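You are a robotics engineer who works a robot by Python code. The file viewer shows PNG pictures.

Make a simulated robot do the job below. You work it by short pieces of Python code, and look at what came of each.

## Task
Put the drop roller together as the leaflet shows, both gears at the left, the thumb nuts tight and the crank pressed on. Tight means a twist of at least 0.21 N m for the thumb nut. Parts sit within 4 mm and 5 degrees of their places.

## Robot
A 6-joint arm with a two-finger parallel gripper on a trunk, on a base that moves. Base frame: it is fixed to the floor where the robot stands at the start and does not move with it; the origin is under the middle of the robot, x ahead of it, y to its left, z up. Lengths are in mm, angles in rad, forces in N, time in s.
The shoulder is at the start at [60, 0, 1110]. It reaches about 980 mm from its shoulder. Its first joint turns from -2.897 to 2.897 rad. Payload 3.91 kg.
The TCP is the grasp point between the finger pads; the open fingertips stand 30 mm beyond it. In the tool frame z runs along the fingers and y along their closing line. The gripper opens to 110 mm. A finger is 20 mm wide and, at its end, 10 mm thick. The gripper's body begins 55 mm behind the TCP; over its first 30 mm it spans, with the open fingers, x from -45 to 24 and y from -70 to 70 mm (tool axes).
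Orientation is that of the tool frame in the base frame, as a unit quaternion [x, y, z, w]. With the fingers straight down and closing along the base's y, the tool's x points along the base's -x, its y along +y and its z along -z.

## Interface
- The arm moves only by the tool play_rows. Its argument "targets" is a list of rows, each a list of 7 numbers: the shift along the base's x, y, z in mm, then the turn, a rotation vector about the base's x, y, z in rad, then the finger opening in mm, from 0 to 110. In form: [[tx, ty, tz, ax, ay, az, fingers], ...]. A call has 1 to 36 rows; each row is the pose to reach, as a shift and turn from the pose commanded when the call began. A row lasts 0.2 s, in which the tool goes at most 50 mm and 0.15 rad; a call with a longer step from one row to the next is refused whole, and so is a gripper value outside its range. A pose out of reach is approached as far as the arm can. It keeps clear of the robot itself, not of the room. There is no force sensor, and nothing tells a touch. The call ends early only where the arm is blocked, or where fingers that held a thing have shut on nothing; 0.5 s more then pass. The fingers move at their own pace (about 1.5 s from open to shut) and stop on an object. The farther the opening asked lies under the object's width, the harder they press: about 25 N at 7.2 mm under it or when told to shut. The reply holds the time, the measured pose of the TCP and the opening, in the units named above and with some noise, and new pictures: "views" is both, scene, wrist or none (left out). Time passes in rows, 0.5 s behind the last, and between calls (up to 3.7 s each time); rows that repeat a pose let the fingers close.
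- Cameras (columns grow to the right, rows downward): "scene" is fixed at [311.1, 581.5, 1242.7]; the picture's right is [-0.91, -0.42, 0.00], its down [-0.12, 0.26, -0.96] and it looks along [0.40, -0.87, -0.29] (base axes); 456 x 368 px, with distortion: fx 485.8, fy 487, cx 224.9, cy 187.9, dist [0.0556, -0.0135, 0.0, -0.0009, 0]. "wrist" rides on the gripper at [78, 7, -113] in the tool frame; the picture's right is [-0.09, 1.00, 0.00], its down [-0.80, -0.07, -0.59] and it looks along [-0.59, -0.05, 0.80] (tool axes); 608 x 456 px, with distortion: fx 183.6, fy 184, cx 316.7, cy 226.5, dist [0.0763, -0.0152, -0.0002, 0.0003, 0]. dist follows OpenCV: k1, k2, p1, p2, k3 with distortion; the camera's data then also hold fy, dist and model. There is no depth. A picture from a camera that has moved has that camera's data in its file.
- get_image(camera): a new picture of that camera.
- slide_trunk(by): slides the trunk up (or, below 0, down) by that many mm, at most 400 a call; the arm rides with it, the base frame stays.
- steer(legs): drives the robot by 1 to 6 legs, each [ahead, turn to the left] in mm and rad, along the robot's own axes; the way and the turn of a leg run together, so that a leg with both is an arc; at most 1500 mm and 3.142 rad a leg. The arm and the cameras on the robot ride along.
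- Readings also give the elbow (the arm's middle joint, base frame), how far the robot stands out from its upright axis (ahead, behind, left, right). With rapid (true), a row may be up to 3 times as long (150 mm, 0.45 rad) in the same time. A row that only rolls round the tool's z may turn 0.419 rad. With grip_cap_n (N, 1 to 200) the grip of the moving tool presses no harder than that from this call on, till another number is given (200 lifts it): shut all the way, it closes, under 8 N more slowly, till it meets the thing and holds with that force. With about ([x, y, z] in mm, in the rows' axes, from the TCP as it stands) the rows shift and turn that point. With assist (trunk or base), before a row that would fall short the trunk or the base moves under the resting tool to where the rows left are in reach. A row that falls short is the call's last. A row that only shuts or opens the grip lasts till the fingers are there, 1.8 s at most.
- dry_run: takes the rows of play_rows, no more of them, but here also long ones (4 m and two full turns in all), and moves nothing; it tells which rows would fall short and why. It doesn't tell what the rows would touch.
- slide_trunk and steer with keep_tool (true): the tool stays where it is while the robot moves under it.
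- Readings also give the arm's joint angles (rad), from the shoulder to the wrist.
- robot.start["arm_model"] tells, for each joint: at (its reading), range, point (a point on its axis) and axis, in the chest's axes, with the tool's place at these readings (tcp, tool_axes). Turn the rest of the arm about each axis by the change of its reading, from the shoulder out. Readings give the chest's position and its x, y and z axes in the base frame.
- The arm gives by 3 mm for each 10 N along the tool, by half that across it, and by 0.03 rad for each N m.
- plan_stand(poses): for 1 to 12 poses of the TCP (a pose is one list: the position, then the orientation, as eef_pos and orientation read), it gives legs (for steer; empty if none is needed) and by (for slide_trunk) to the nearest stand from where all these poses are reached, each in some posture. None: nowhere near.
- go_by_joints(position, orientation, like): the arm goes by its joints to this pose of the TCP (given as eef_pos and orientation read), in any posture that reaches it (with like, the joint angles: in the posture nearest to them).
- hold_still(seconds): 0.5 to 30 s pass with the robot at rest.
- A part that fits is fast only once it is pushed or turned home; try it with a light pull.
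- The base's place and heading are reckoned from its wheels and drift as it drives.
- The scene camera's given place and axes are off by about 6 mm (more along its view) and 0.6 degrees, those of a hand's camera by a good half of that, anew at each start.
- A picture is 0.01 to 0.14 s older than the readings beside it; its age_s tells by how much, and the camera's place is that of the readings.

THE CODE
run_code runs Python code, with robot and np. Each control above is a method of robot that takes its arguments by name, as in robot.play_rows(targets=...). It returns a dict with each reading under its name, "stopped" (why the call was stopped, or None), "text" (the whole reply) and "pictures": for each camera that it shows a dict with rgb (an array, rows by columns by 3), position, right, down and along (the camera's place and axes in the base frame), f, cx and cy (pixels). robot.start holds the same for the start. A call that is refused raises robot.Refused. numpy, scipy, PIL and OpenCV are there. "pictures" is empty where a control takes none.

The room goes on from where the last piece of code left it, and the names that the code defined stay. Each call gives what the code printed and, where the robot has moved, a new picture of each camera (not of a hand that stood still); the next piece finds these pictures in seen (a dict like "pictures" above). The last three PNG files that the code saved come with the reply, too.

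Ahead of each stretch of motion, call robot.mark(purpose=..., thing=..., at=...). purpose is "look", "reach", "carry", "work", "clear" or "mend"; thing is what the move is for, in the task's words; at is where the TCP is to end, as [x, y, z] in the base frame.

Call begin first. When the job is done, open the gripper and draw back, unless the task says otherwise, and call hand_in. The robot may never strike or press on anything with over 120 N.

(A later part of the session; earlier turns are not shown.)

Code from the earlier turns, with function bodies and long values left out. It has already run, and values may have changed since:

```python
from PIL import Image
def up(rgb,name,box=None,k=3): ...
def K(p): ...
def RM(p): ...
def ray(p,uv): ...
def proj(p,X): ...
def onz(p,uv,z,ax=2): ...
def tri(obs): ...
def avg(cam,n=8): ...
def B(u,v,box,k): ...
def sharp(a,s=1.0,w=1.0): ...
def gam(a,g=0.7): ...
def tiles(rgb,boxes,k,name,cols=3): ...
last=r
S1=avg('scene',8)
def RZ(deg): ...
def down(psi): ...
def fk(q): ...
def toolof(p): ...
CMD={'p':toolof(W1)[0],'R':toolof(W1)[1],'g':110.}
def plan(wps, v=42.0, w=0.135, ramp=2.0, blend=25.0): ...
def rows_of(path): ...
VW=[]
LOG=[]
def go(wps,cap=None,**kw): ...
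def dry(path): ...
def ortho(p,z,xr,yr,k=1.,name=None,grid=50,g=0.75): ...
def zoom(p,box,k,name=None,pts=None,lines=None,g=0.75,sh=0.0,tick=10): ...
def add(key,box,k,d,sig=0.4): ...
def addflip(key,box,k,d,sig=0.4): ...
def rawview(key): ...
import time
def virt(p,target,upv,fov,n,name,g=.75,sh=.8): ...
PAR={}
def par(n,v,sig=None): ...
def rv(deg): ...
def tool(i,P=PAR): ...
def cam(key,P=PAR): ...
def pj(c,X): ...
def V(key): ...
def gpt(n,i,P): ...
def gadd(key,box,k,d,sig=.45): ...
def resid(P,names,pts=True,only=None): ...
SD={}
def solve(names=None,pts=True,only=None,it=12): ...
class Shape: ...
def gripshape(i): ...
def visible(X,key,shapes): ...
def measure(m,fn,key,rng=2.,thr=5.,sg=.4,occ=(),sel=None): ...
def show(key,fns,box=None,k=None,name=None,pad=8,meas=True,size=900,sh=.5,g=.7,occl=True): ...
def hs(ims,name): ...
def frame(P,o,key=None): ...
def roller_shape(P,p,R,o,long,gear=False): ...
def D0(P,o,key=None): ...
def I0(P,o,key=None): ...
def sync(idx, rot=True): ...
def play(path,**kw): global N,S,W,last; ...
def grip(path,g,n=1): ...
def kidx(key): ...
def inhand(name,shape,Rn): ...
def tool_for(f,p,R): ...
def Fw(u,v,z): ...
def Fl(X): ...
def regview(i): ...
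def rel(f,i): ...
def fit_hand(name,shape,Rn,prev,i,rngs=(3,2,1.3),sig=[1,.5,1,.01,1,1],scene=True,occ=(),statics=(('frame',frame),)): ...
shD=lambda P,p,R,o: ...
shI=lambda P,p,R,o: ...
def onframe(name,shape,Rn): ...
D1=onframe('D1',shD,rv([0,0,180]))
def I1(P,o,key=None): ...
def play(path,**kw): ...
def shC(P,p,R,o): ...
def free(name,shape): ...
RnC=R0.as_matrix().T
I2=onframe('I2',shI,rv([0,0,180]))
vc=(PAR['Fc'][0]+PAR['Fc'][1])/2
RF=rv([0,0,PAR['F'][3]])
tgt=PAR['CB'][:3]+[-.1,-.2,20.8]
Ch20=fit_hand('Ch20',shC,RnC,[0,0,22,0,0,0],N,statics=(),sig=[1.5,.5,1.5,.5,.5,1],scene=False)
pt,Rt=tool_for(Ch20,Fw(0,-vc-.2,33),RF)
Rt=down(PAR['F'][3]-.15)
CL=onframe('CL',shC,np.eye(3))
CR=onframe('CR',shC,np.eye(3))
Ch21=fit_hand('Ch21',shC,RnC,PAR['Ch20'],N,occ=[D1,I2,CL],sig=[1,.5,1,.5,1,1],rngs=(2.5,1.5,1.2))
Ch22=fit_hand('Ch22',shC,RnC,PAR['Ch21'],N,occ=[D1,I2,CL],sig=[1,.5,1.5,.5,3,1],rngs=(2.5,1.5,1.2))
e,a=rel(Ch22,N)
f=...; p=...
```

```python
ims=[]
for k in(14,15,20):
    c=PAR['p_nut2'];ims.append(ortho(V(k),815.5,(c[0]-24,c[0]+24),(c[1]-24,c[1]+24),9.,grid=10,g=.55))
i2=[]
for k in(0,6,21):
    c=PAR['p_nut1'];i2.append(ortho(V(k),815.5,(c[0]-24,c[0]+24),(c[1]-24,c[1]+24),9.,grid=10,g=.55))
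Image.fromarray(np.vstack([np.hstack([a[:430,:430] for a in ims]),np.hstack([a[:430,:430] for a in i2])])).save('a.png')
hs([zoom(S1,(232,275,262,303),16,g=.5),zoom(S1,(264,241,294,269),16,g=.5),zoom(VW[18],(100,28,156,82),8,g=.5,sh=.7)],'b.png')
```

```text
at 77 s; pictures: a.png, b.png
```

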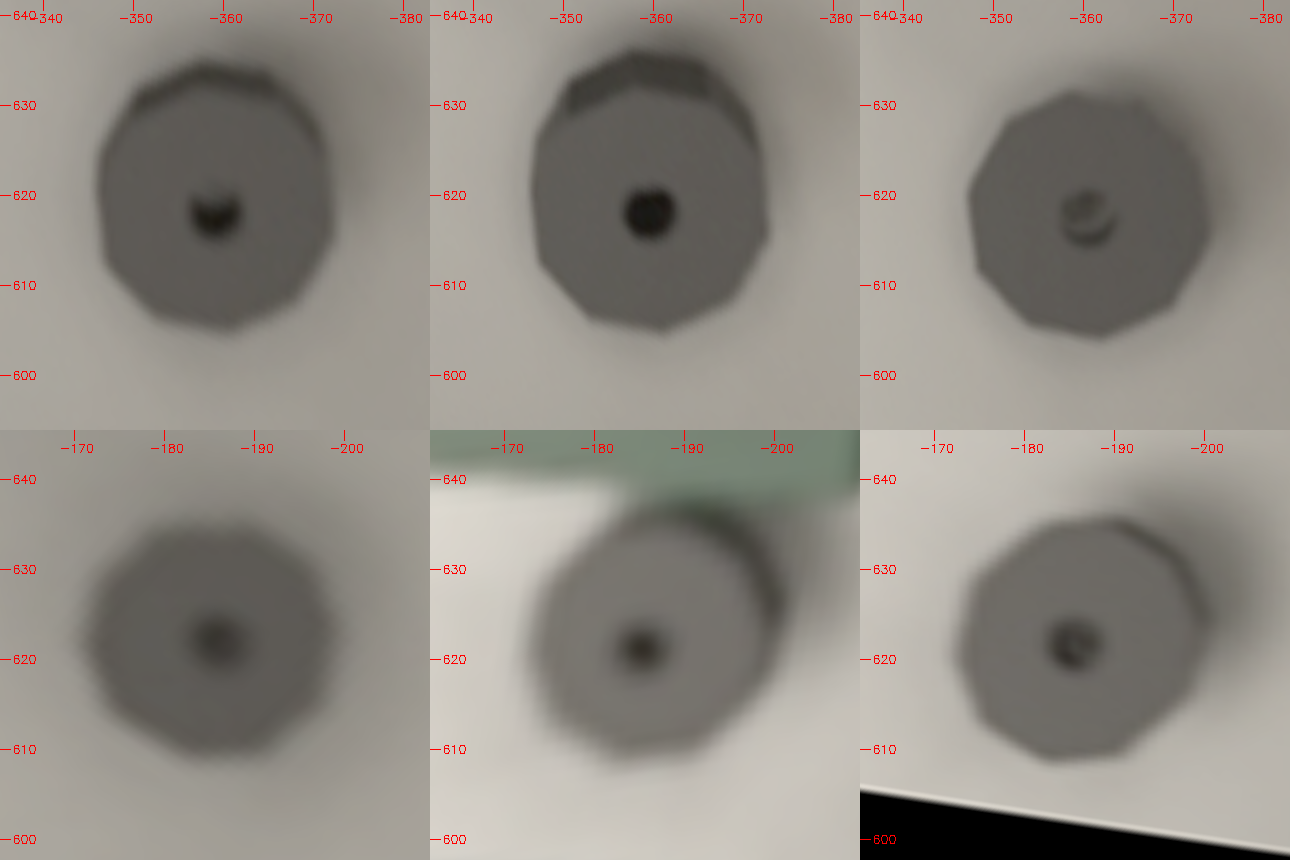

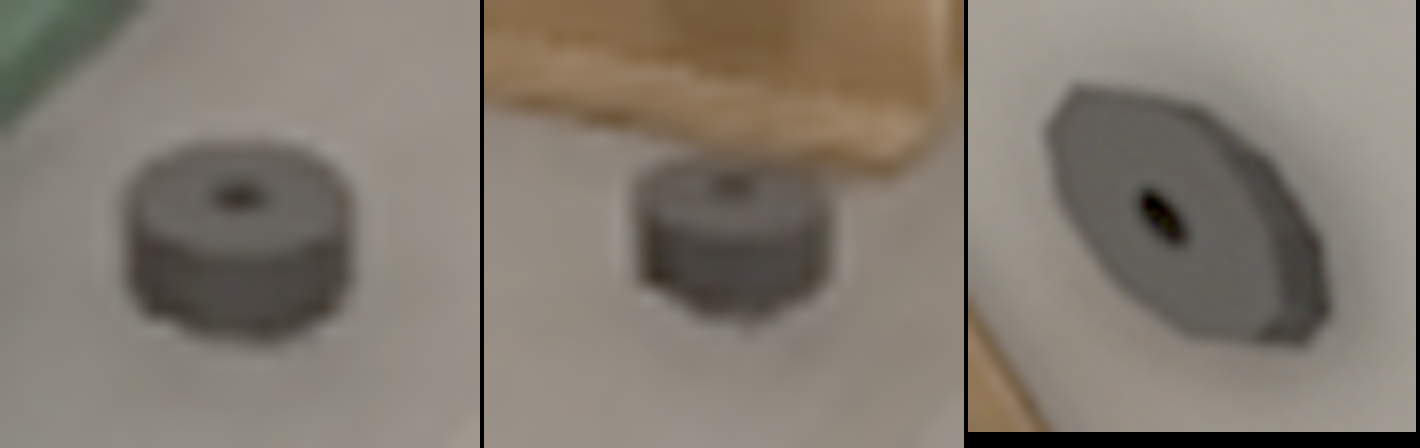

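```python
par('Nd',[13.7,10.5,3.,8,15.5],[.5,1.5,.5,1,.5])
def shN(P,p,R,o):
    s=Shape(p,R,o);r,h,rh,rb,H=P['Nd'];a=np.radians(np.arange(11)*36.);v=np.stack([r*np.cos(a),r*np.sin(a),0*a],1)
    for i in range(10): s.seg(v[i],v[i+1],3,.2);s.seg(v[i]-[0,0,h],v[i+1]-[0,0,h],3,.2)
    s.circ((0,0,0),2,rh,10);s.cyl((0,0,0),(0,0,-h),r*.95,0);s.cyl((0,0,-h),(0,0,-H),rb,0);s.circ((0,0,-H),2,rb,16)
    return s.out()
par('N1',[*PAR['p_nut1'],0,0,18],[2,2,1,.01,.01,8]);par('N2',[*PAR['p_nut2'],0,0,8],[2,2,1,.01,.01,8])
N1=free('N1',shN);N2=free('N2',shN)
measure('frame',frame,19,1.5,sg=.45,occ=[CL,D1,I2]);measure('CL',CL,19,1.5,sg=.5,occ=[frame,I2],sel=lambda q,uv:np.hypot(q[:,0]-19,q[:,1])>5)
for rng in(2,1.2):
    for k in(0,3,11,16,17,18,19,21,22,23): measure('N1',N1,k,rng,sg=.5,thr=12,occ=[frame])
    for k in(0,14,15,16,17,18,19,20,21,22,23): measure('N2',N2,k,rng,sg=.5,thr=12)
    print(solve(['N1','N2','Nd','t20','t15','t14','t19'],False,['N1','N2','CA','CB',('frame',19),'CL']))
t0=time.time();print(solve(it=4),time.time()-t0)
for n in['he','sc','F','Fc','Fs','N1','N2','Nd','CL']: print(n,PAR[n],SD[n])
for i in range(len(LOG)): print(i,tool(i)[0]-LOG[i][0]['p'],PAR['t%d'%i])
hs([show(15,[N2],size=450),show('S',[N2],size=450),show(21,[N1],size=450),show('S',[N1],size=450)],'a.png')
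```

```text
(np.float64(0.6141237897384155), 1455)
(np.float64(0.5956090071723122), 1448)
(np.float64(0.6179107231277658), 5531) 99.82490396499634
he [ 4.96 -1.41 -4.16  0.06 -0.22  0.2 ] [0.2  0.12 0.31 0.03 0.04 0.06]
sc [ -4.25 -11.2    5.17  -0.18  -0.52   0.45] [1.17 0.95 1.22 0.06 0.07 0.07]
F [ 749.08 -205.37  964.5    -2.69] [0.17 0.16 0.31 0.06]
Fc [44.83 58.36  6.41 29.49 75.85] [0.07 0.08 0.04 0.05 0.4 ]
Fs [ 18.89   3.08  19.99   7.   -67.3   22.2 ] [0.06 0.03 1.   1.   1.   1.  ]
N1 [ 621.86 -185.69  815.92   -0.      0.     22.73] [0.22 0.2  0.4  0.01 0.01 0.8 ]
N2 [ 618.   -358.57  815.02    0.      0.      6.8 ] [0.27 0.27 0.42 0.01 0.01 0.68]
Nd [13.91 10.13  2.86  8.   15.5 ] [0.03 0.19 0.05 1.   0.5 ]
CL [ 0.04 51.57  9.47  0.   -0.01 -0.07] [0.25 0.16 0.44 0.1  0.1  0.25]
0 [-0.23  0.2  -0.38] [-0.03  0.28 -0.15 -0.06  0.02 -0.  ]
1 [-0.24 -0.27  0.41] [-0.32 -0.23  0.35 -0.    0.01  0.04]
2 [ 0.   -1.38 -1.68] [ 1.2  -0.33  0.44 -0.02 -0.03 -0.  ]
3 [-0.39 -0.34 -1.01] [-0.04  0.34 -0.54  0.01  0.06  0.01]
4 [ 0.05 -0.53 -1.48] [ 0.2  -0.17  0.18 -0.    0.05  0.02]
5 [-0.6   0.69  1.28] [-0.37  0.58  0.36 -0.01  0.   -0.1 ]
6 [-0.89 -0.52 -1.99] [-0.45  0.99 -0.13  0.03  0.05  0.03]
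7 [ 0.08 -0.24 -1.05] [ 0.  0.  0. -0.  0. -0.]
8 [-0.38  0.11  1.12] [-0.38  0.11  1.12 -0.04  0.05 -0.04]
9 [-0.39 -0.13  0.2 ] [ 0.01 -0.1  -0.03  0.02 -0.    0.  ]
10 [-0.01  0.73  0.59] [-0.06 -0.04 -0.08  0.03 -0.    0.01]
11 [-0.37  0.63  0.83] [-0.07  0.78 -0.65  0.02  0.03  0.02]
12 [-0.52  1.66  1.48] [-0.12  1.    0.19  0.01  0.07 -0.06]
13 [ 0.78 -1.01  0.99] [-0.  0. -0.  0.  0. -0.]
14 [0.75 0.77 2.15] [ 0.73  1.15  0.56  0.05 -0.03 -0.09]
15 [0.35 1.34 1.85] [ 1.36  1.18  0.54  0.05 -0.02 -0.1 ]
16 [0.51 0.59 0.99] [-0.08  0.8  -0.42 -0.03 -0.04 -0.01]
17 [-0.38  0.17  1.83] [-0.04  0.06  0.39 -0.01 -0.01 -0.06]
18 [-0.22  0.38  3.81] [-0.52  0.59  0.1  -0.01 -0.14  0.02]
19 [-0.31 -0.02  0.41] [-0.35  0.4   0.29 -0.07 -0.03  0.02]
20 [0.69 1.21 0.28] [ 0.38  1.95 -0.16  0.02 -0.02 -0.02]
21 [0.32 1.02 0.22] [-0.2   0.85 -0.11 -0.01  0.05  0.01]
22 [-0.11  0.91 -0.25] [ 0.52  1.24  0.07 -0.01 -0.06  0.04]
23 [-0.6   1.14  1.53] [ 0.35  1.71  0.35 -0.05 -0.02  0.07]
at 77 s; pictures: a.png
```

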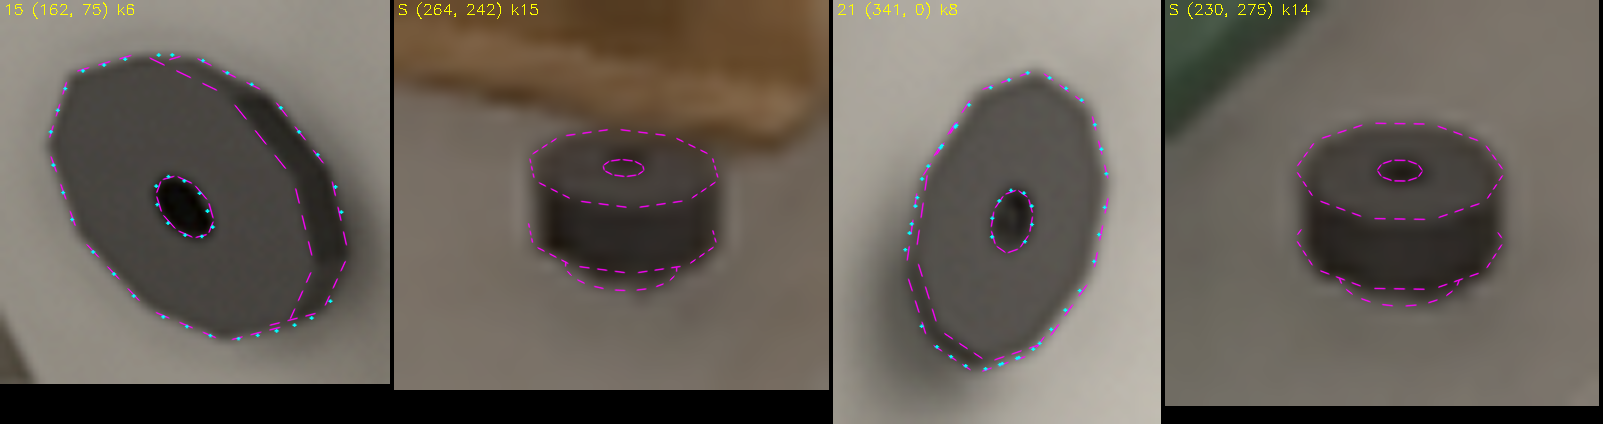

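```python
robot.mark(purpose="clear",thing="right bearing cap",at=[747,-258,1025])
play(grip([],42)+plan([((CMD['p'][0],CMD['p'][1],1025),CMD['R'],42,25)]))
tgt=PAR['N2'][:3]+[-.3,-.8,18.2];Rt=down(PAR['N2'][5]+72)
robot.mark(purpose="reach",thing="first thumb nut",at=tgt.round(0).tolist())
play(grip(plan([((690,-320,1020),down(28),42),((tgt[0],tgt[1],880),Rt,42),(tgt,Rt,42,14)],w=.145,blend=20),0,2))
Nh25=fit_hand('Nh25',shN,RnC,[0,0,19,0,0,0],N,statics=(('frame',frame),),sig=[1.5,.5,1.,.5,.5,3],occ=[D1,I2,CL,CR],rngs=(2.5,1.5,1.2))
hs([show(N,[Nh25],box=(275,175,365,255),k=9),show(('S',N),[Nh25],box=(255,220,305,275),k=13)],'a.png')
```

```text
view 24 rows 4 t 78.7 stopped None open 42.3 q [0.431, 0.679, 0.0, 1.456, 0.003, 1.007, -0.386] trunk 75.0
 cmd [ 746.97 -258.11 1025.  ] err [-0.13  0.21  1.39] fk err [-0.21  1.14  2.12] rot err [ 0.15 -0.01  0.13]
view 25 rows 18 t 83.2 stopped None open 27.0 q [0.696, 0.885, 0.0, 1.705, -0.003, 0.555, -2.072] trunk 75.0
 cmd [ 617.7  -359.37  833.22] err [ 0.15 -1.2   1.1 ] fk err [ 0.22 -0.39  1.03] rot err [0.04 0.19 0.17]
Nh25 (np.float64(0.496270220421986), 93) [-0.43 -0.09 19.18 -0.    0.24 -0.11] sd [0.27 0.12 0.46 0.47 0.44 1.83] t [ 0.54  0.22 -0.03 -0.   -0.   -0.  ]
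 in frame [-123.17 -160.53 -149.38] [81.77  0.22 -0.21]
at 83 s; pictures: scene, wrist, a.png
```

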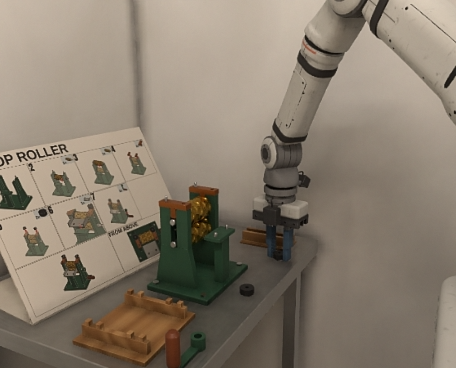

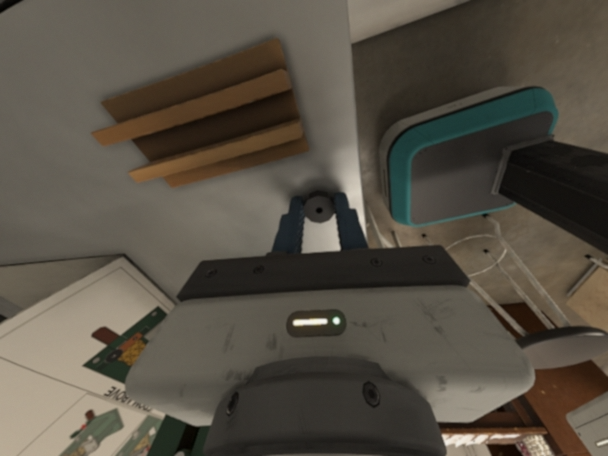

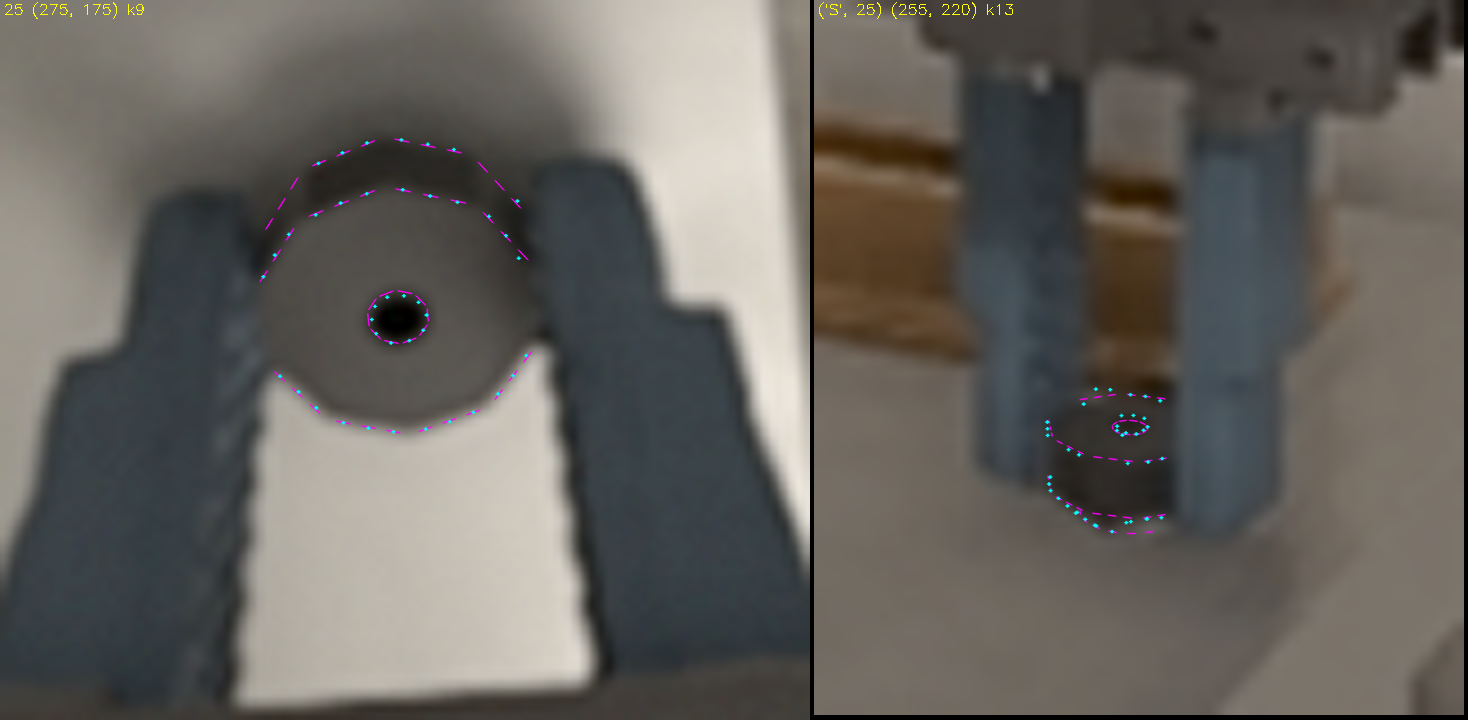

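```python
su=PAR['Fs'][0];vc=(PAR['Fc'][0]+PAR['Fc'][1])/2;RF=rv([0,0,PAR['F'][3]])
Rt=down(138);pt=Fw(su,-vc,39.5)-Rt.as_matrix()@PAR['Nh25'][:3]+[0,-.7,-.5]
robot.mark(purpose="carry",thing="right thumb nut",at=(pt-[0,0,6]).round(0).tolist())
go([(CMD['p']+[0,0,25],CMD['R'],0,14),((680,-325,1015),down(112),0,36),((pt[0],pt[1],1044),Rt,0,30),(pt,Rt,0,10)],w=.14,blend=16,ramp=2.5)
Nh26=fit_hand('Nh26',shN,RnC,PAR['Nh25'],N,sig=[.7,.3,.7,.5,.5,2],occ=[D1,I2],statics=(('frame',frame),('CR',CR),('CL',CL)),rngs=(2.5,1.5,1.2))
print(su,-vc)
hs([show(N,[Nh26,frame,CR],box=(255,125,425,265),k=6),show(('S',N),[Nh26,CR],box=(170,150,225,210),k=12)],'a.png')
```

```text
view 26 rows 15 t 86.7 stopped None open 27.0 q [0.421, 0.726, 0.0, 1.381, 0.002, 1.033, -2.833] trunk 75.0
 cmd [ 765.79 -258.85 1022.68] err [ 0.47 -0.45  0.53] fk err [-0.04 -0.11  0.32] rot err [ 0.06 -0.15  0.1 ]
Nh26 (np.float64(0.6145190651812956), 203) [-0.43 -0.13 18.92  0.19  0.01  0.42] sd [0.17 0.11 0.28 0.46 0.42 1.51] t [-0.32  0.57 -0.54  0.1   0.13 -0.01]
 in frame [ 19.1  -52.08  39.25] [140.36  -0.14   0.3 ]
18.891659316210756 -51.59465273985013
at 87 s; pictures: scene, wrist, a.png
```

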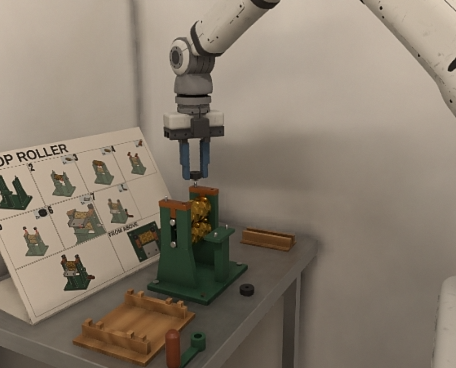

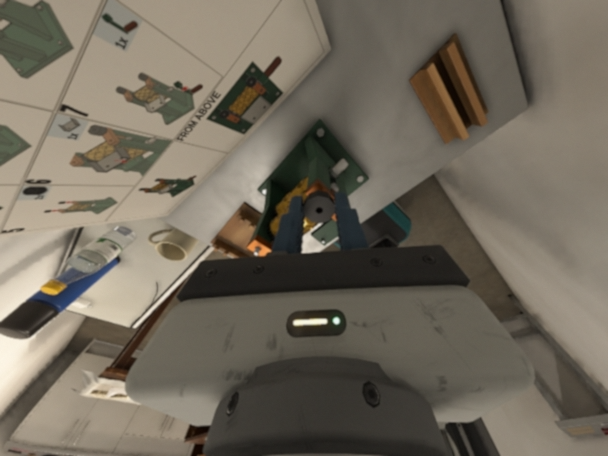

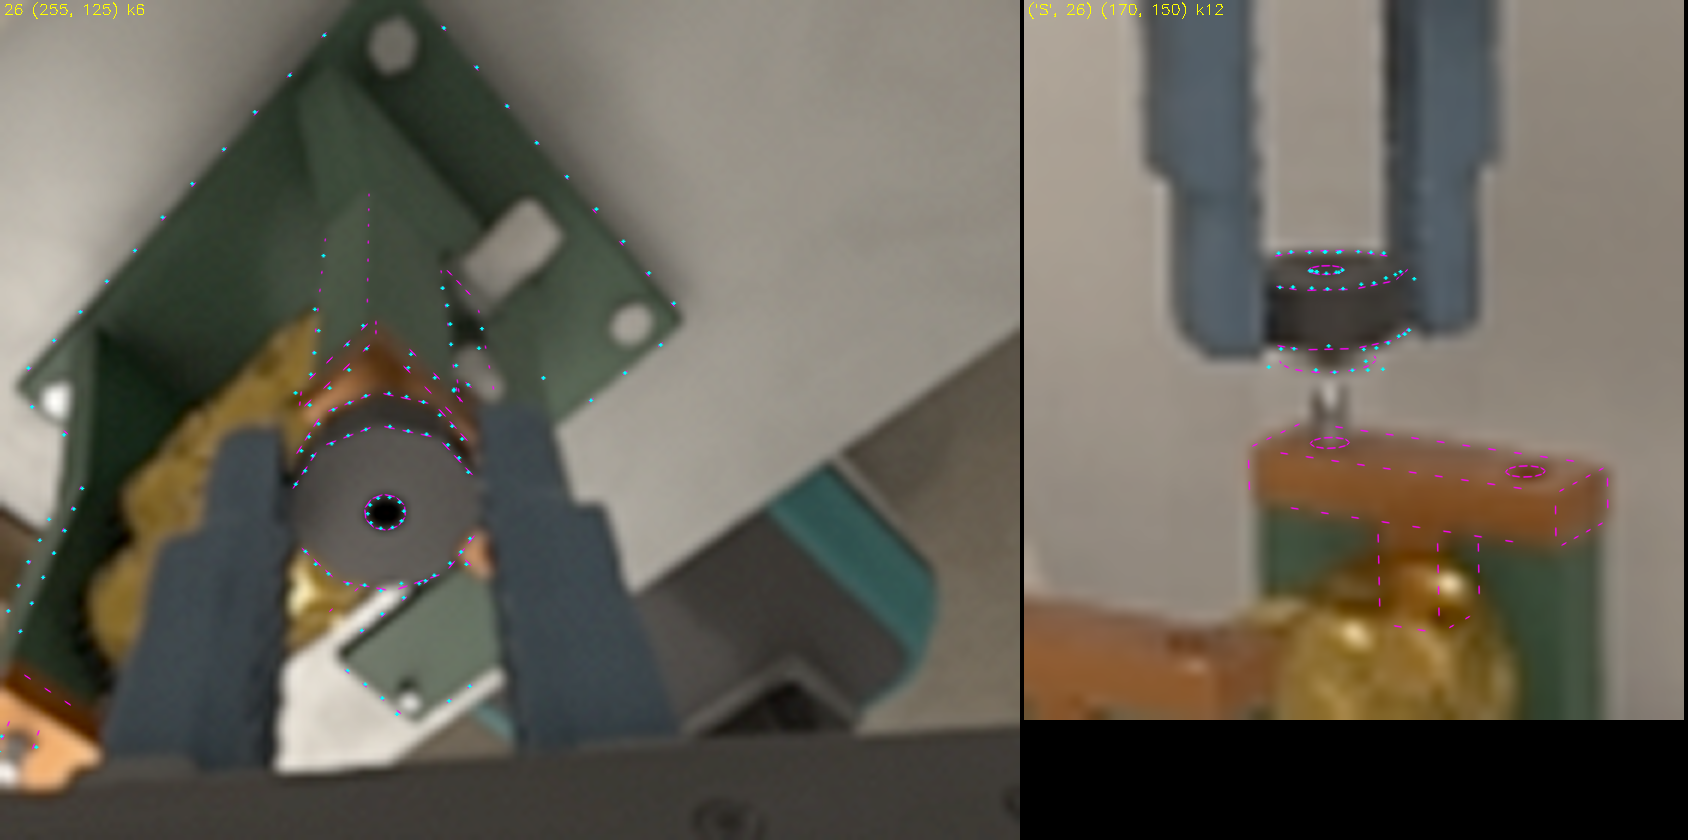

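```python
def fitnut(prev,sig=[.7,.3,1.2,.5,1,3]):
    f=fit_hand('Nh%d'%N,shN,RnC,prev,N,sig=sig,occ=[D1,I2],statics=(('frame',frame),('CR',CR),('CL',CL)),rngs=(2.5,1.5,1.2));return f
p=CMD['p']+RF@np.array([-.15,.4,0])
go([(p+[0,0,-7],CMD['R'],0,2.5)])
f=fitnut(PAR['Nh26'])
hs([show(N,[f,frame,CR],box=(255,125,425,265),k=6),show(('S',N),[f,CR],box=(170,150,225,210),k=12)],'a.png')
```

```text
view 27 rows 5 t 88.0 stopped None open 27.0 q [0.421, 0.731, 0.0, 1.389, 0.002, 1.019, -2.833] trunk 75.0
 cmd [ 765.66 -258.44 1015.68] err [ 0.5  -0.45  0.69] fk err [-0.35 -0.32  1.48] rot err [ 0.03 -0.14  0.12]
Nh27 (np.float64(0.6578366587827887), 204) [-0.28  0.   18.88  0.14  0.23  0.93] sd [0.18 0.11 0.29 0.45 0.63 1.85] t [-0.75  0.84 -0.2   0.08  0.16  0.04]
 in frame [ 18.56 -51.65  32.79] [139.92  -0.24   0.08]
at 88 s; pictures: scene, wrist, a.png
```

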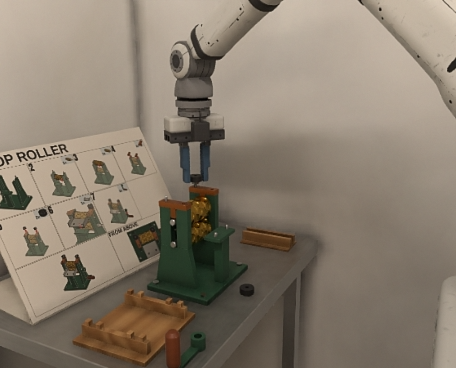

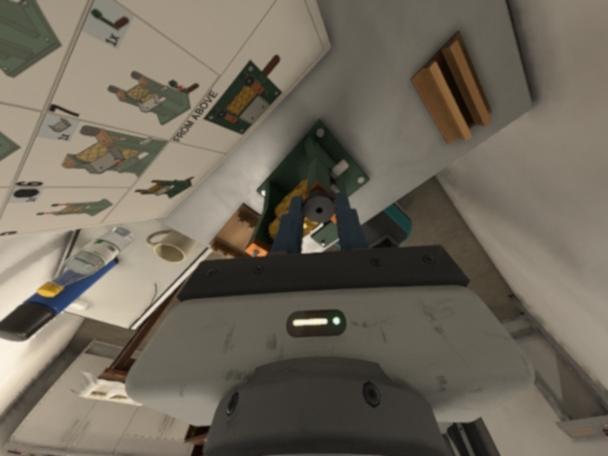

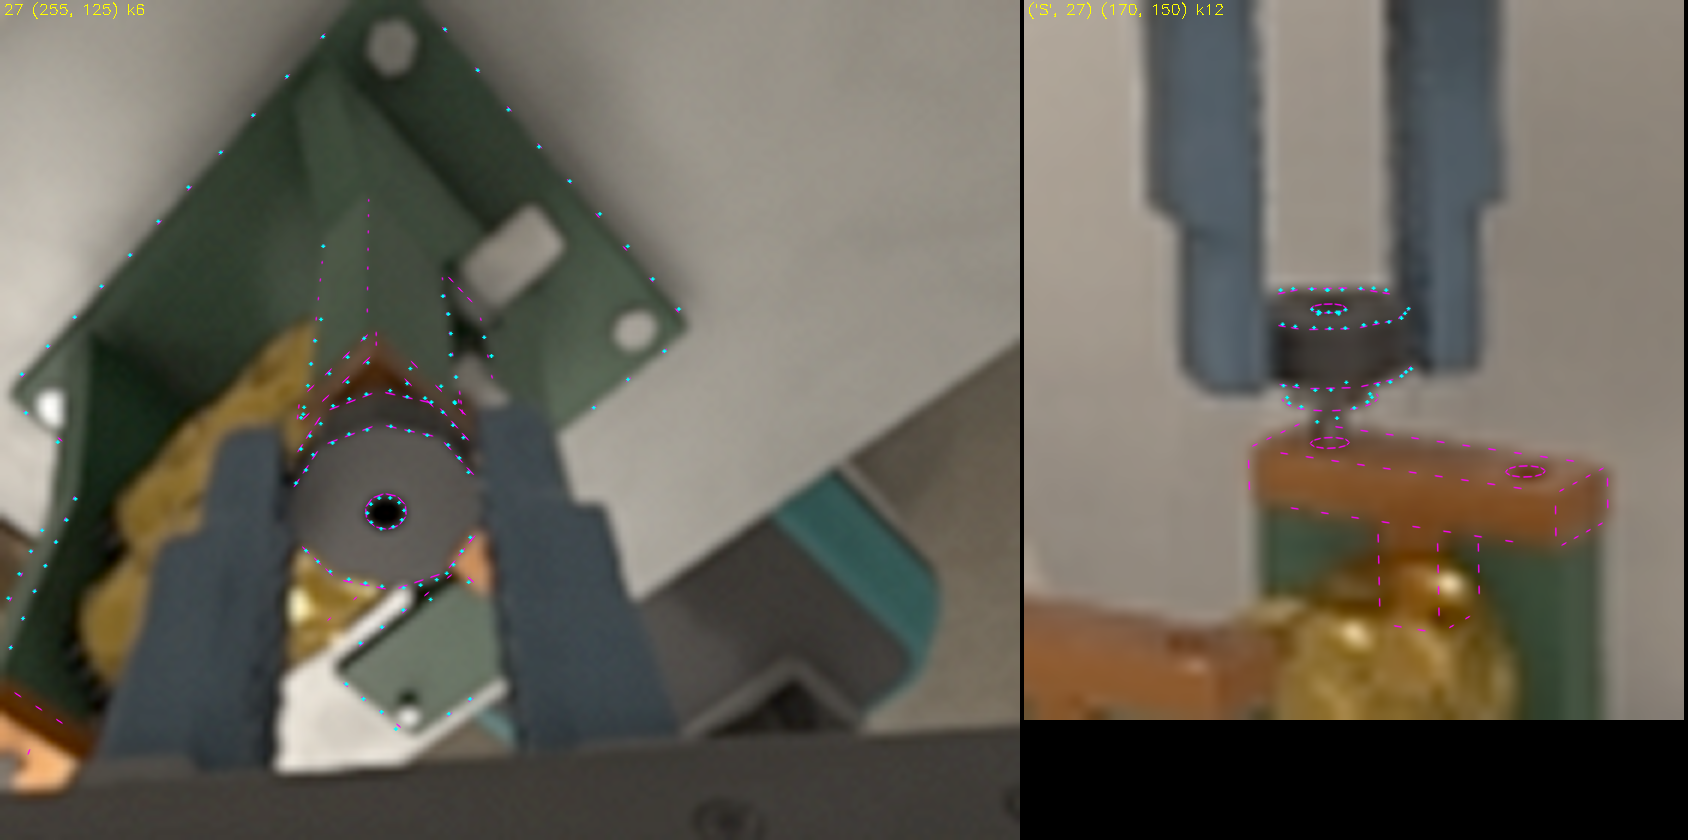

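```python
def psi_of(R): 
    x=R.as_matrix()[:,0];return np.degrees(np.arctan2(-x[1],-x[0]))
def roll(p0,p1,a0,a1,g,w=.3,off=np.zeros(3),ramp=1.5):
    L=abs(np.radians(a1-a0))/w;n=int(np.ceil(L+ramp));a=min(ramp,n/2);tt=np.arange(1,n+1);vm=1/(n-a)
    s=np.where(tt<a,vm*tt**2/(2*a),np.where(tt>n-a,1-vm*(n-tt)**2/(2*a),vm*(tt-a/2)))
    return [(np.array(p0)+(np.array(p1)-p0)*x-down(a0+(a1-a0)*x).as_matrix()@off,down(a0+(a1-a0)*x),g) for x in s]
p0=CMD['p']+[0,0,-1.2];p1=p0+[0,0,-2.5]
robot.mark(purpose="work",thing="right thumb nut",at=p1.round(0).tolist())
try:
    play([(p0,CMD['R'],0)]+roll(p0,p1,138,-186,0,.3));print('with shift')
except robot.Refused as e:
    print(e)
    path=[(p0,CMD['R'],0)];a=138.;p=p0.copy()
    for j in range(3):
        for st in(8,20,20,20,20,20):
            a-=st
            if st==8: p=p+[0,0,-.8]
            path.append((p,down(a),0))
    play(path)
f=fitnut(PAR['Nh27'])
hs([show(N,[f,frame,CR],box=(235,105,425,265),k=5),show(('S',N),[f,CR],box=(170,150,225,210),k=12)],'a.png')
```

```text
view 28 rows 22 t 92.8 stopped None open 27.0 q [0.421, 0.737, 0.0, 1.391, 0.0, 1.011, 2.822] trunk 75.0
 cmd [ 765.66 -258.44 1011.98] err [ 0.08 -0.4   0.59] fk err [-0.19 -0.78  0.73] rot err [-0.02 -0.16  0.18]
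with shift
Nh28 (np.float64(0.716873531175074), 220) [-0.39  0.   19.19  0.07  0.33  0.3 ] sd [0.19 0.12 0.31 0.47 0.77 2.03] t [ 0.16  0.91 -0.24  0.05  0.2   0.08]
 in frame [ 18.86 -51.69  28.63] [176.65  -0.29   0.08]
at 93 s; pictures: scene, wrist, a.png
```

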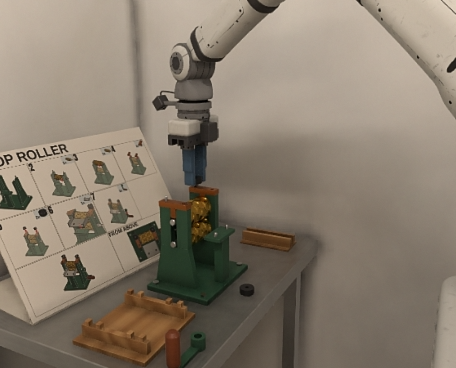

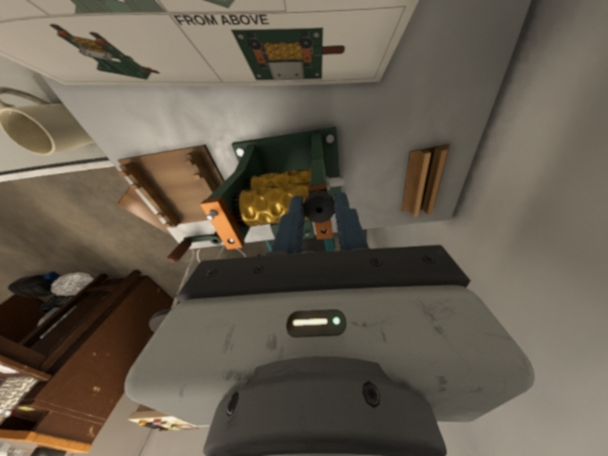

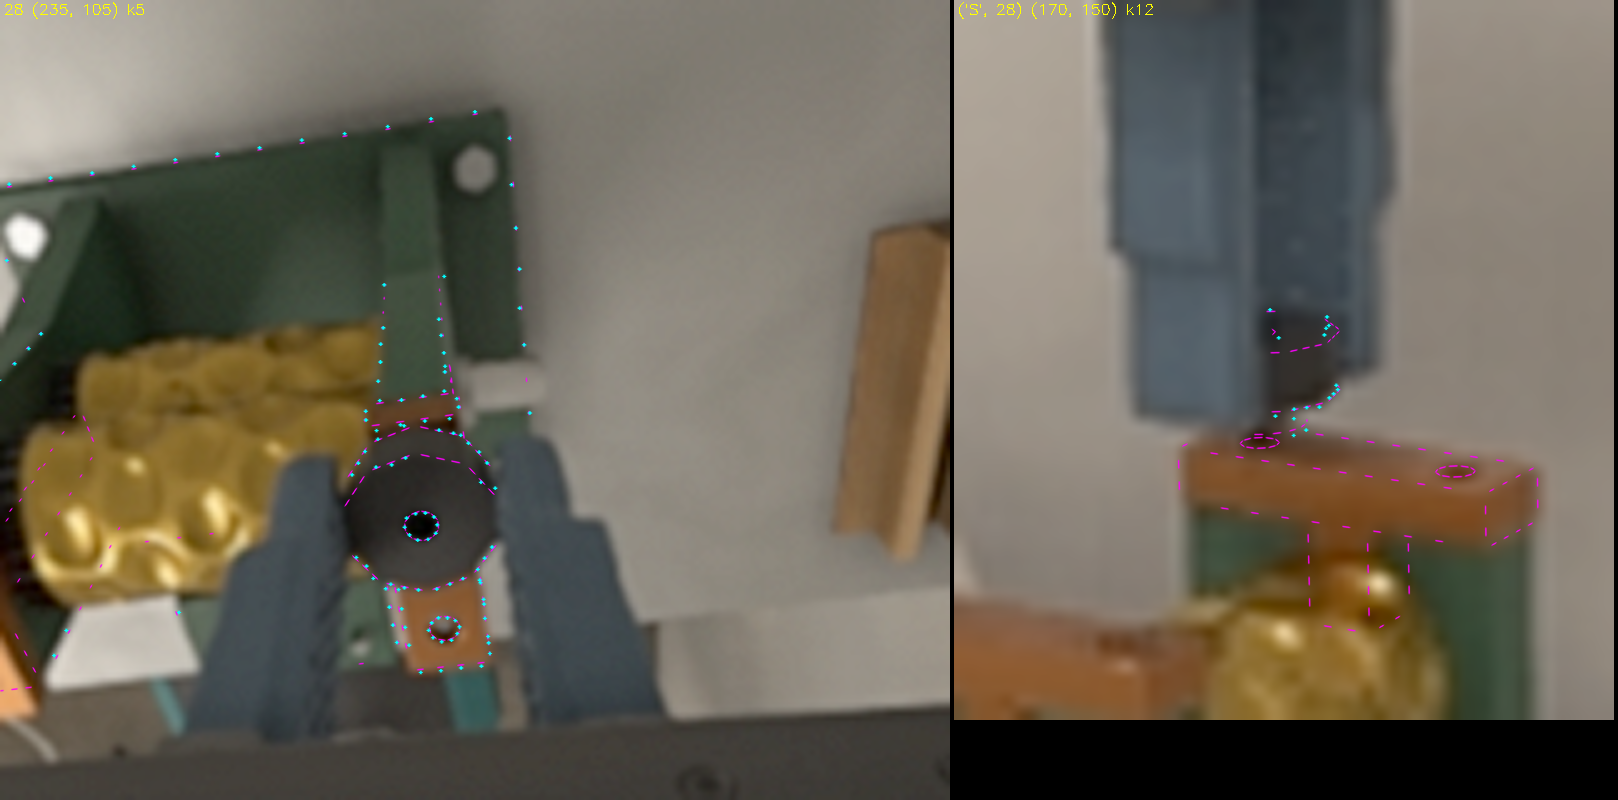

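```python
p0=CMD['p'].copy()
play(grip([],36)+roll(p0,p0,-186,138,36,.4,ramp=1.2))
f=fitnut(PAR['Nh28']);zoom(S,(170,150,225,210),12,'b.png')
p1=p0+[0,0,-2.8]
play(grip([],0)+roll(p0,p1,138,-114,0,.3),grip_cap_n=18)
f=fitnut(PAR['Nh28'])
hs([show(N,[f,frame,CR],box=(235,105,425,265),k=5),show(('S',N),[f,CR],box=(170,150,225,210),k=12)],'a.png')
```

```text
view 29 rows 17 t 97.0 stopped None open 35.9 q [0.419, 0.738, 0.0, 1.388, -0.003, 1.018, -2.824] trunk 75.0
 cmd [ 765.66 -258.44 1011.98] err [ 0.86 -0.73  0.38] fk err [-0.28  0.07  1.1 ] rot err [-0.06  0.23 -0.16]
Nh29 (np.float64(0.6309953533086226), 213) [-0.04 -0.25 18.5   0.1   0.24  0.86] sd [0.19 0.09 0.32 0.43 0.62 1.68] t [-0.79  1.09 -0.5   0.16  0.18  0.1 ]
 in frame [ 19.09 -51.63  28.86] [139.77   0.16  -0.01]
view 30 rows 18 t 101.4 stopped None open 27.0 q [0.419, 0.738, 0.0, 1.393, -0.005, 1.009, 1.576] trunk 75.0
 cmd [ 765.66 -258.44 1009.18] err [ 0.1  -0.53  2.1 ] fk err [-0.4  -0.24  2.23] rot err [-0.25  0.   -0.16]
Nh30 (np.float64(0.6464847120360678), 212) [-0.53 -0.02 18.97  0.05  0.85 -0.76] sd [0.25 0.12 0.34 0.48 0.8  2.03] t [-0.03  1.43  0.3   0.02  0.06  0.04]
 in frame [ 18.84 -51.9   28.11] [-110.67   -0.2     0.58]
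at 101 s; pictures: scene, wrist, b.png, a.png
```

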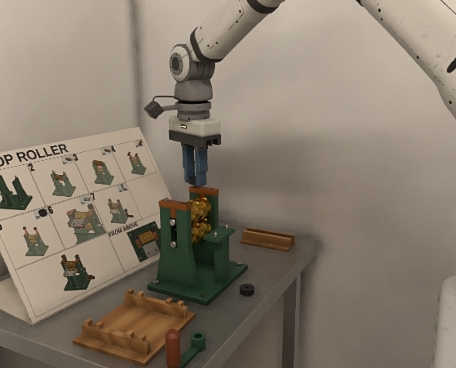

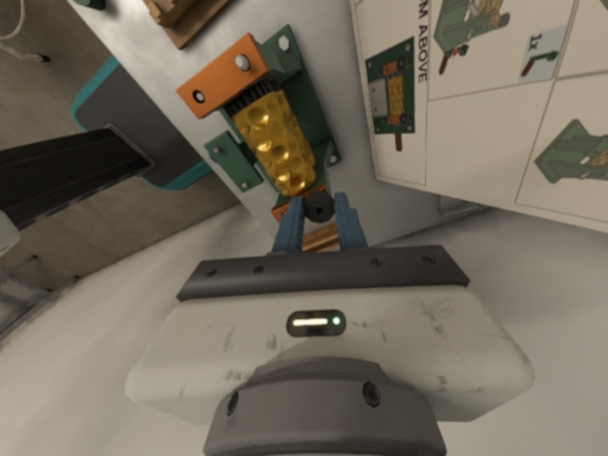

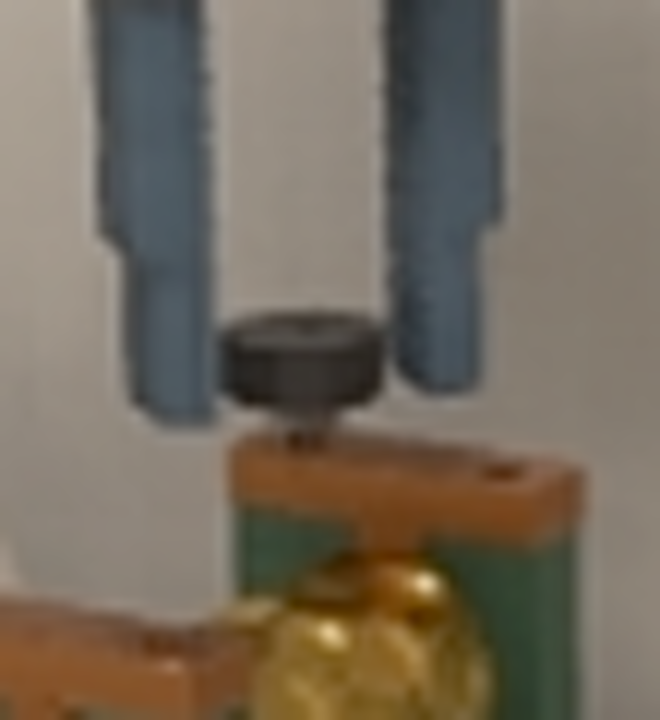

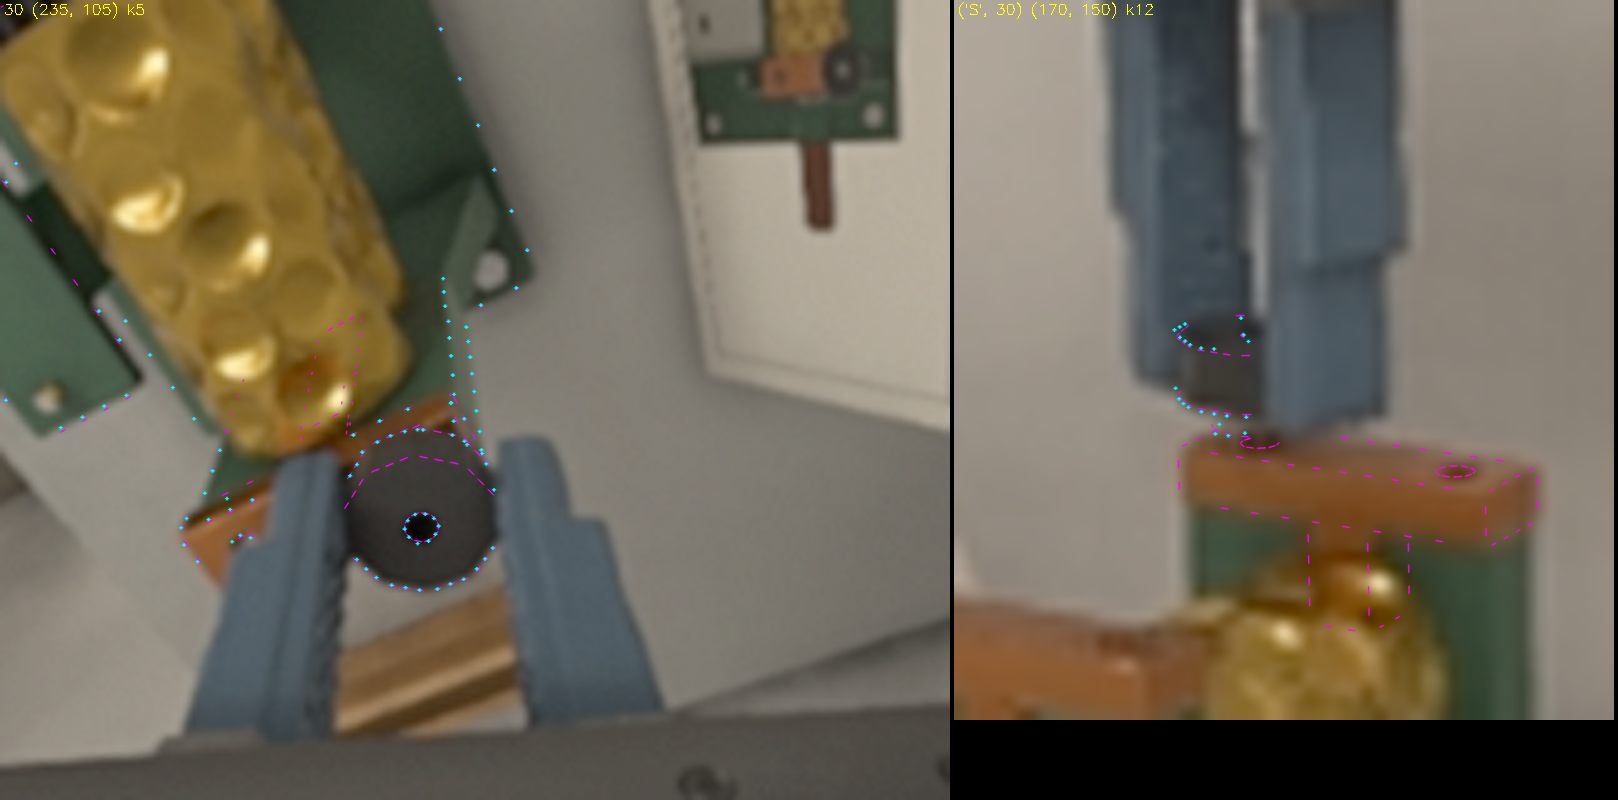

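```python
def lag():
    q=last['joint angles'];return (-np.radians(CUR)-q[0])-q[6]
def nutstate(z0):
    best=None
    for ph in(-12,0,12):
        nm='Nh%d'%N;par(nm,[-.4,0,z0,0,0,ph],[.7,.4,1.2,.5,.5,8]);f=inhand(nm,shN,RnC)
        for rng in(2.5,1.5,1.2):
            measure(nm,f,N,rng,sg=.5,occ=[frame],thr=4);r=solve([nm],False,[nm])
        if best is None or r[0]<best[0]: best=(r[0],PAR[nm].copy())
    f=fitnut(best[1],[.7,.4,1.2,.5,.5,6]);print(' lag',lag(),'opening',last['opening']);return f
def stroke(a_from,a0=138,a1=-186,dz=.9,cap=18):
    global CUR
    p0=CMD['p'].copy()
    play(grip([],36)+roll(p0,p0,a_from,a0,36,.41,ramp=1.)+[(p0,down(a0),0)]+roll(p0,p0+[0,0,-dz],a0,a1,0,.33),grip_cap_n=cap);CUR=a1
p0=CMD['p'].copy()
play(roll(p0,p0+[0,0,.8],-114,-186,0,.3));CUR=-186
f=nutstate(19)
if last['opening']<27.15:
    stroke(-186);f=nutstate(18.5)
hs([show(N,[f,frame,CR],box=(235,105,425,265),k=5),show(('S',N),[f,CR],box=(170,150,225,210),k=12)],'a.png')
```

```text
view 31 rows 6 t 103.2 stopped None open 27.0 q [0.419, 0.742, 0.0, 1.386, -0.005, 1.018, 2.834] trunk 75.0
 cmd [ 765.66 -258.44 1009.98] err [ 0.28 -0.14  1.22] fk err [-0.1  -0.39  1.24] rot err [-0.1   0.28 -0.27]
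Nh31 (np.float64(0.7120562602010009), 217) [-0.2  -0.02 18.45 -0.1   0.15  0.22] sd [0.2  0.12 0.31 0.48 0.46 2.58] t [ 0.19  0.69 -0.16  0.03  0.19  0.13]
 in frame [ 19.14 -51.66  28.08] [176.34   0.32  -0.19]
 lag -0.006687591290547079 opening 27.0
view 32 rows 36 t 112.0 stopped None open 25.5 q [0.419, 0.74, 0.0, 1.393, -0.003, 1.007, 2.827] trunk 75.0
 cmd [ 765.66 -258.44 1009.08] err [0.82 0.02 0.69] fk err [-0.08 -0.01  1.07] rot err [-0.17 -0.05  0.09]
Nh32 (np.float64(0.742479162482799), 214) [-0.48 -0.   17.66 -0.03  0.3   1.61] sd [0.2  0.13 0.3  0.48 0.47 2.73] t [-0.38  0.52 -0.65  0.07  0.23  0.19]
 in frame [ 18.92 -51.69  26.96] [175.35  -0.13  -0.15]
 lag 0.0003124087094530381 opening 25.5
at 112 s; pictures: scene, wrist, a.png
```

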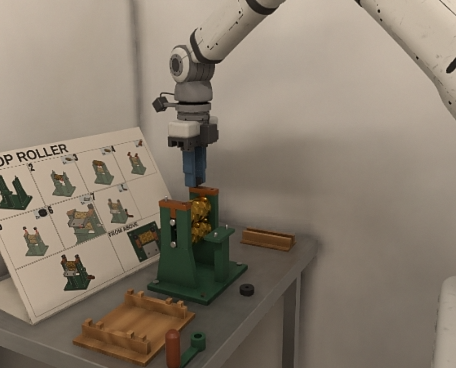

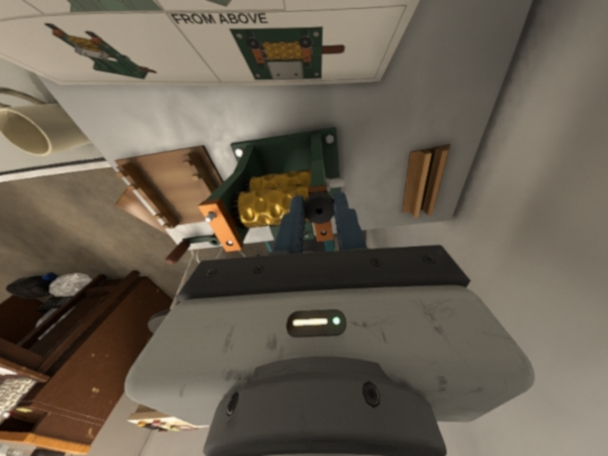

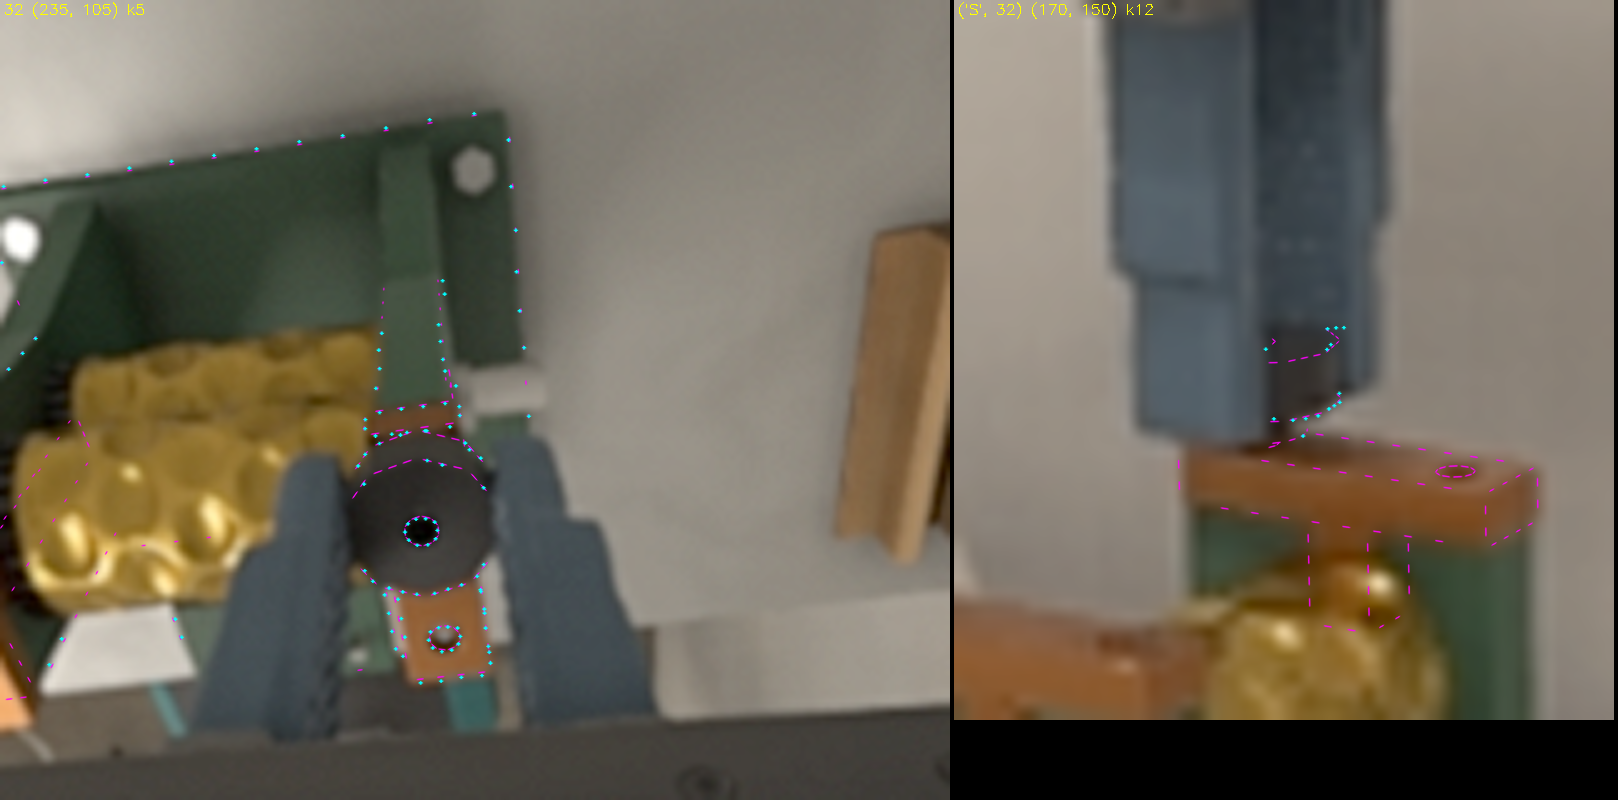

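```python
stroke(-186,dz=.8);f=nutstate(17.7)
hs([show(N,[f],box=(285,175,355,245),k=12,g=.5,meas=False),show(('S',N),[f,CR],box=(170,150,225,210),k=12)],'a.png')
```

```text
view 33 rows 36 t 120.9 stopped None open 25.9 q [0.421, 0.742, 0.0, 1.391, 0.002, 1.009, 2.822] trunk 75.0
 cmd [ 765.66 -258.44 1008.28] err [ 0.54 -0.66  0.8 ] fk err [-0.12 -0.43  1.27] rot err [ 0.14 -0.02  0.11]
Nh33 (np.float64(0.7026212847695907), 217) [-0.74 -0.08 18.2  -0.17  0.26  2.52] sd [0.19 0.13 0.29 0.48 0.47 2.73] t [ 0.22  1.01 -0.53  0.05  0.22  0.1 ]
 in frame [ 18.99 -51.67  25.86] [174.39  -0.03  -0.01]
 lag 0.003312408709453152 opening 25.9
at 121 s; pictures: scene, wrist, a.png
```

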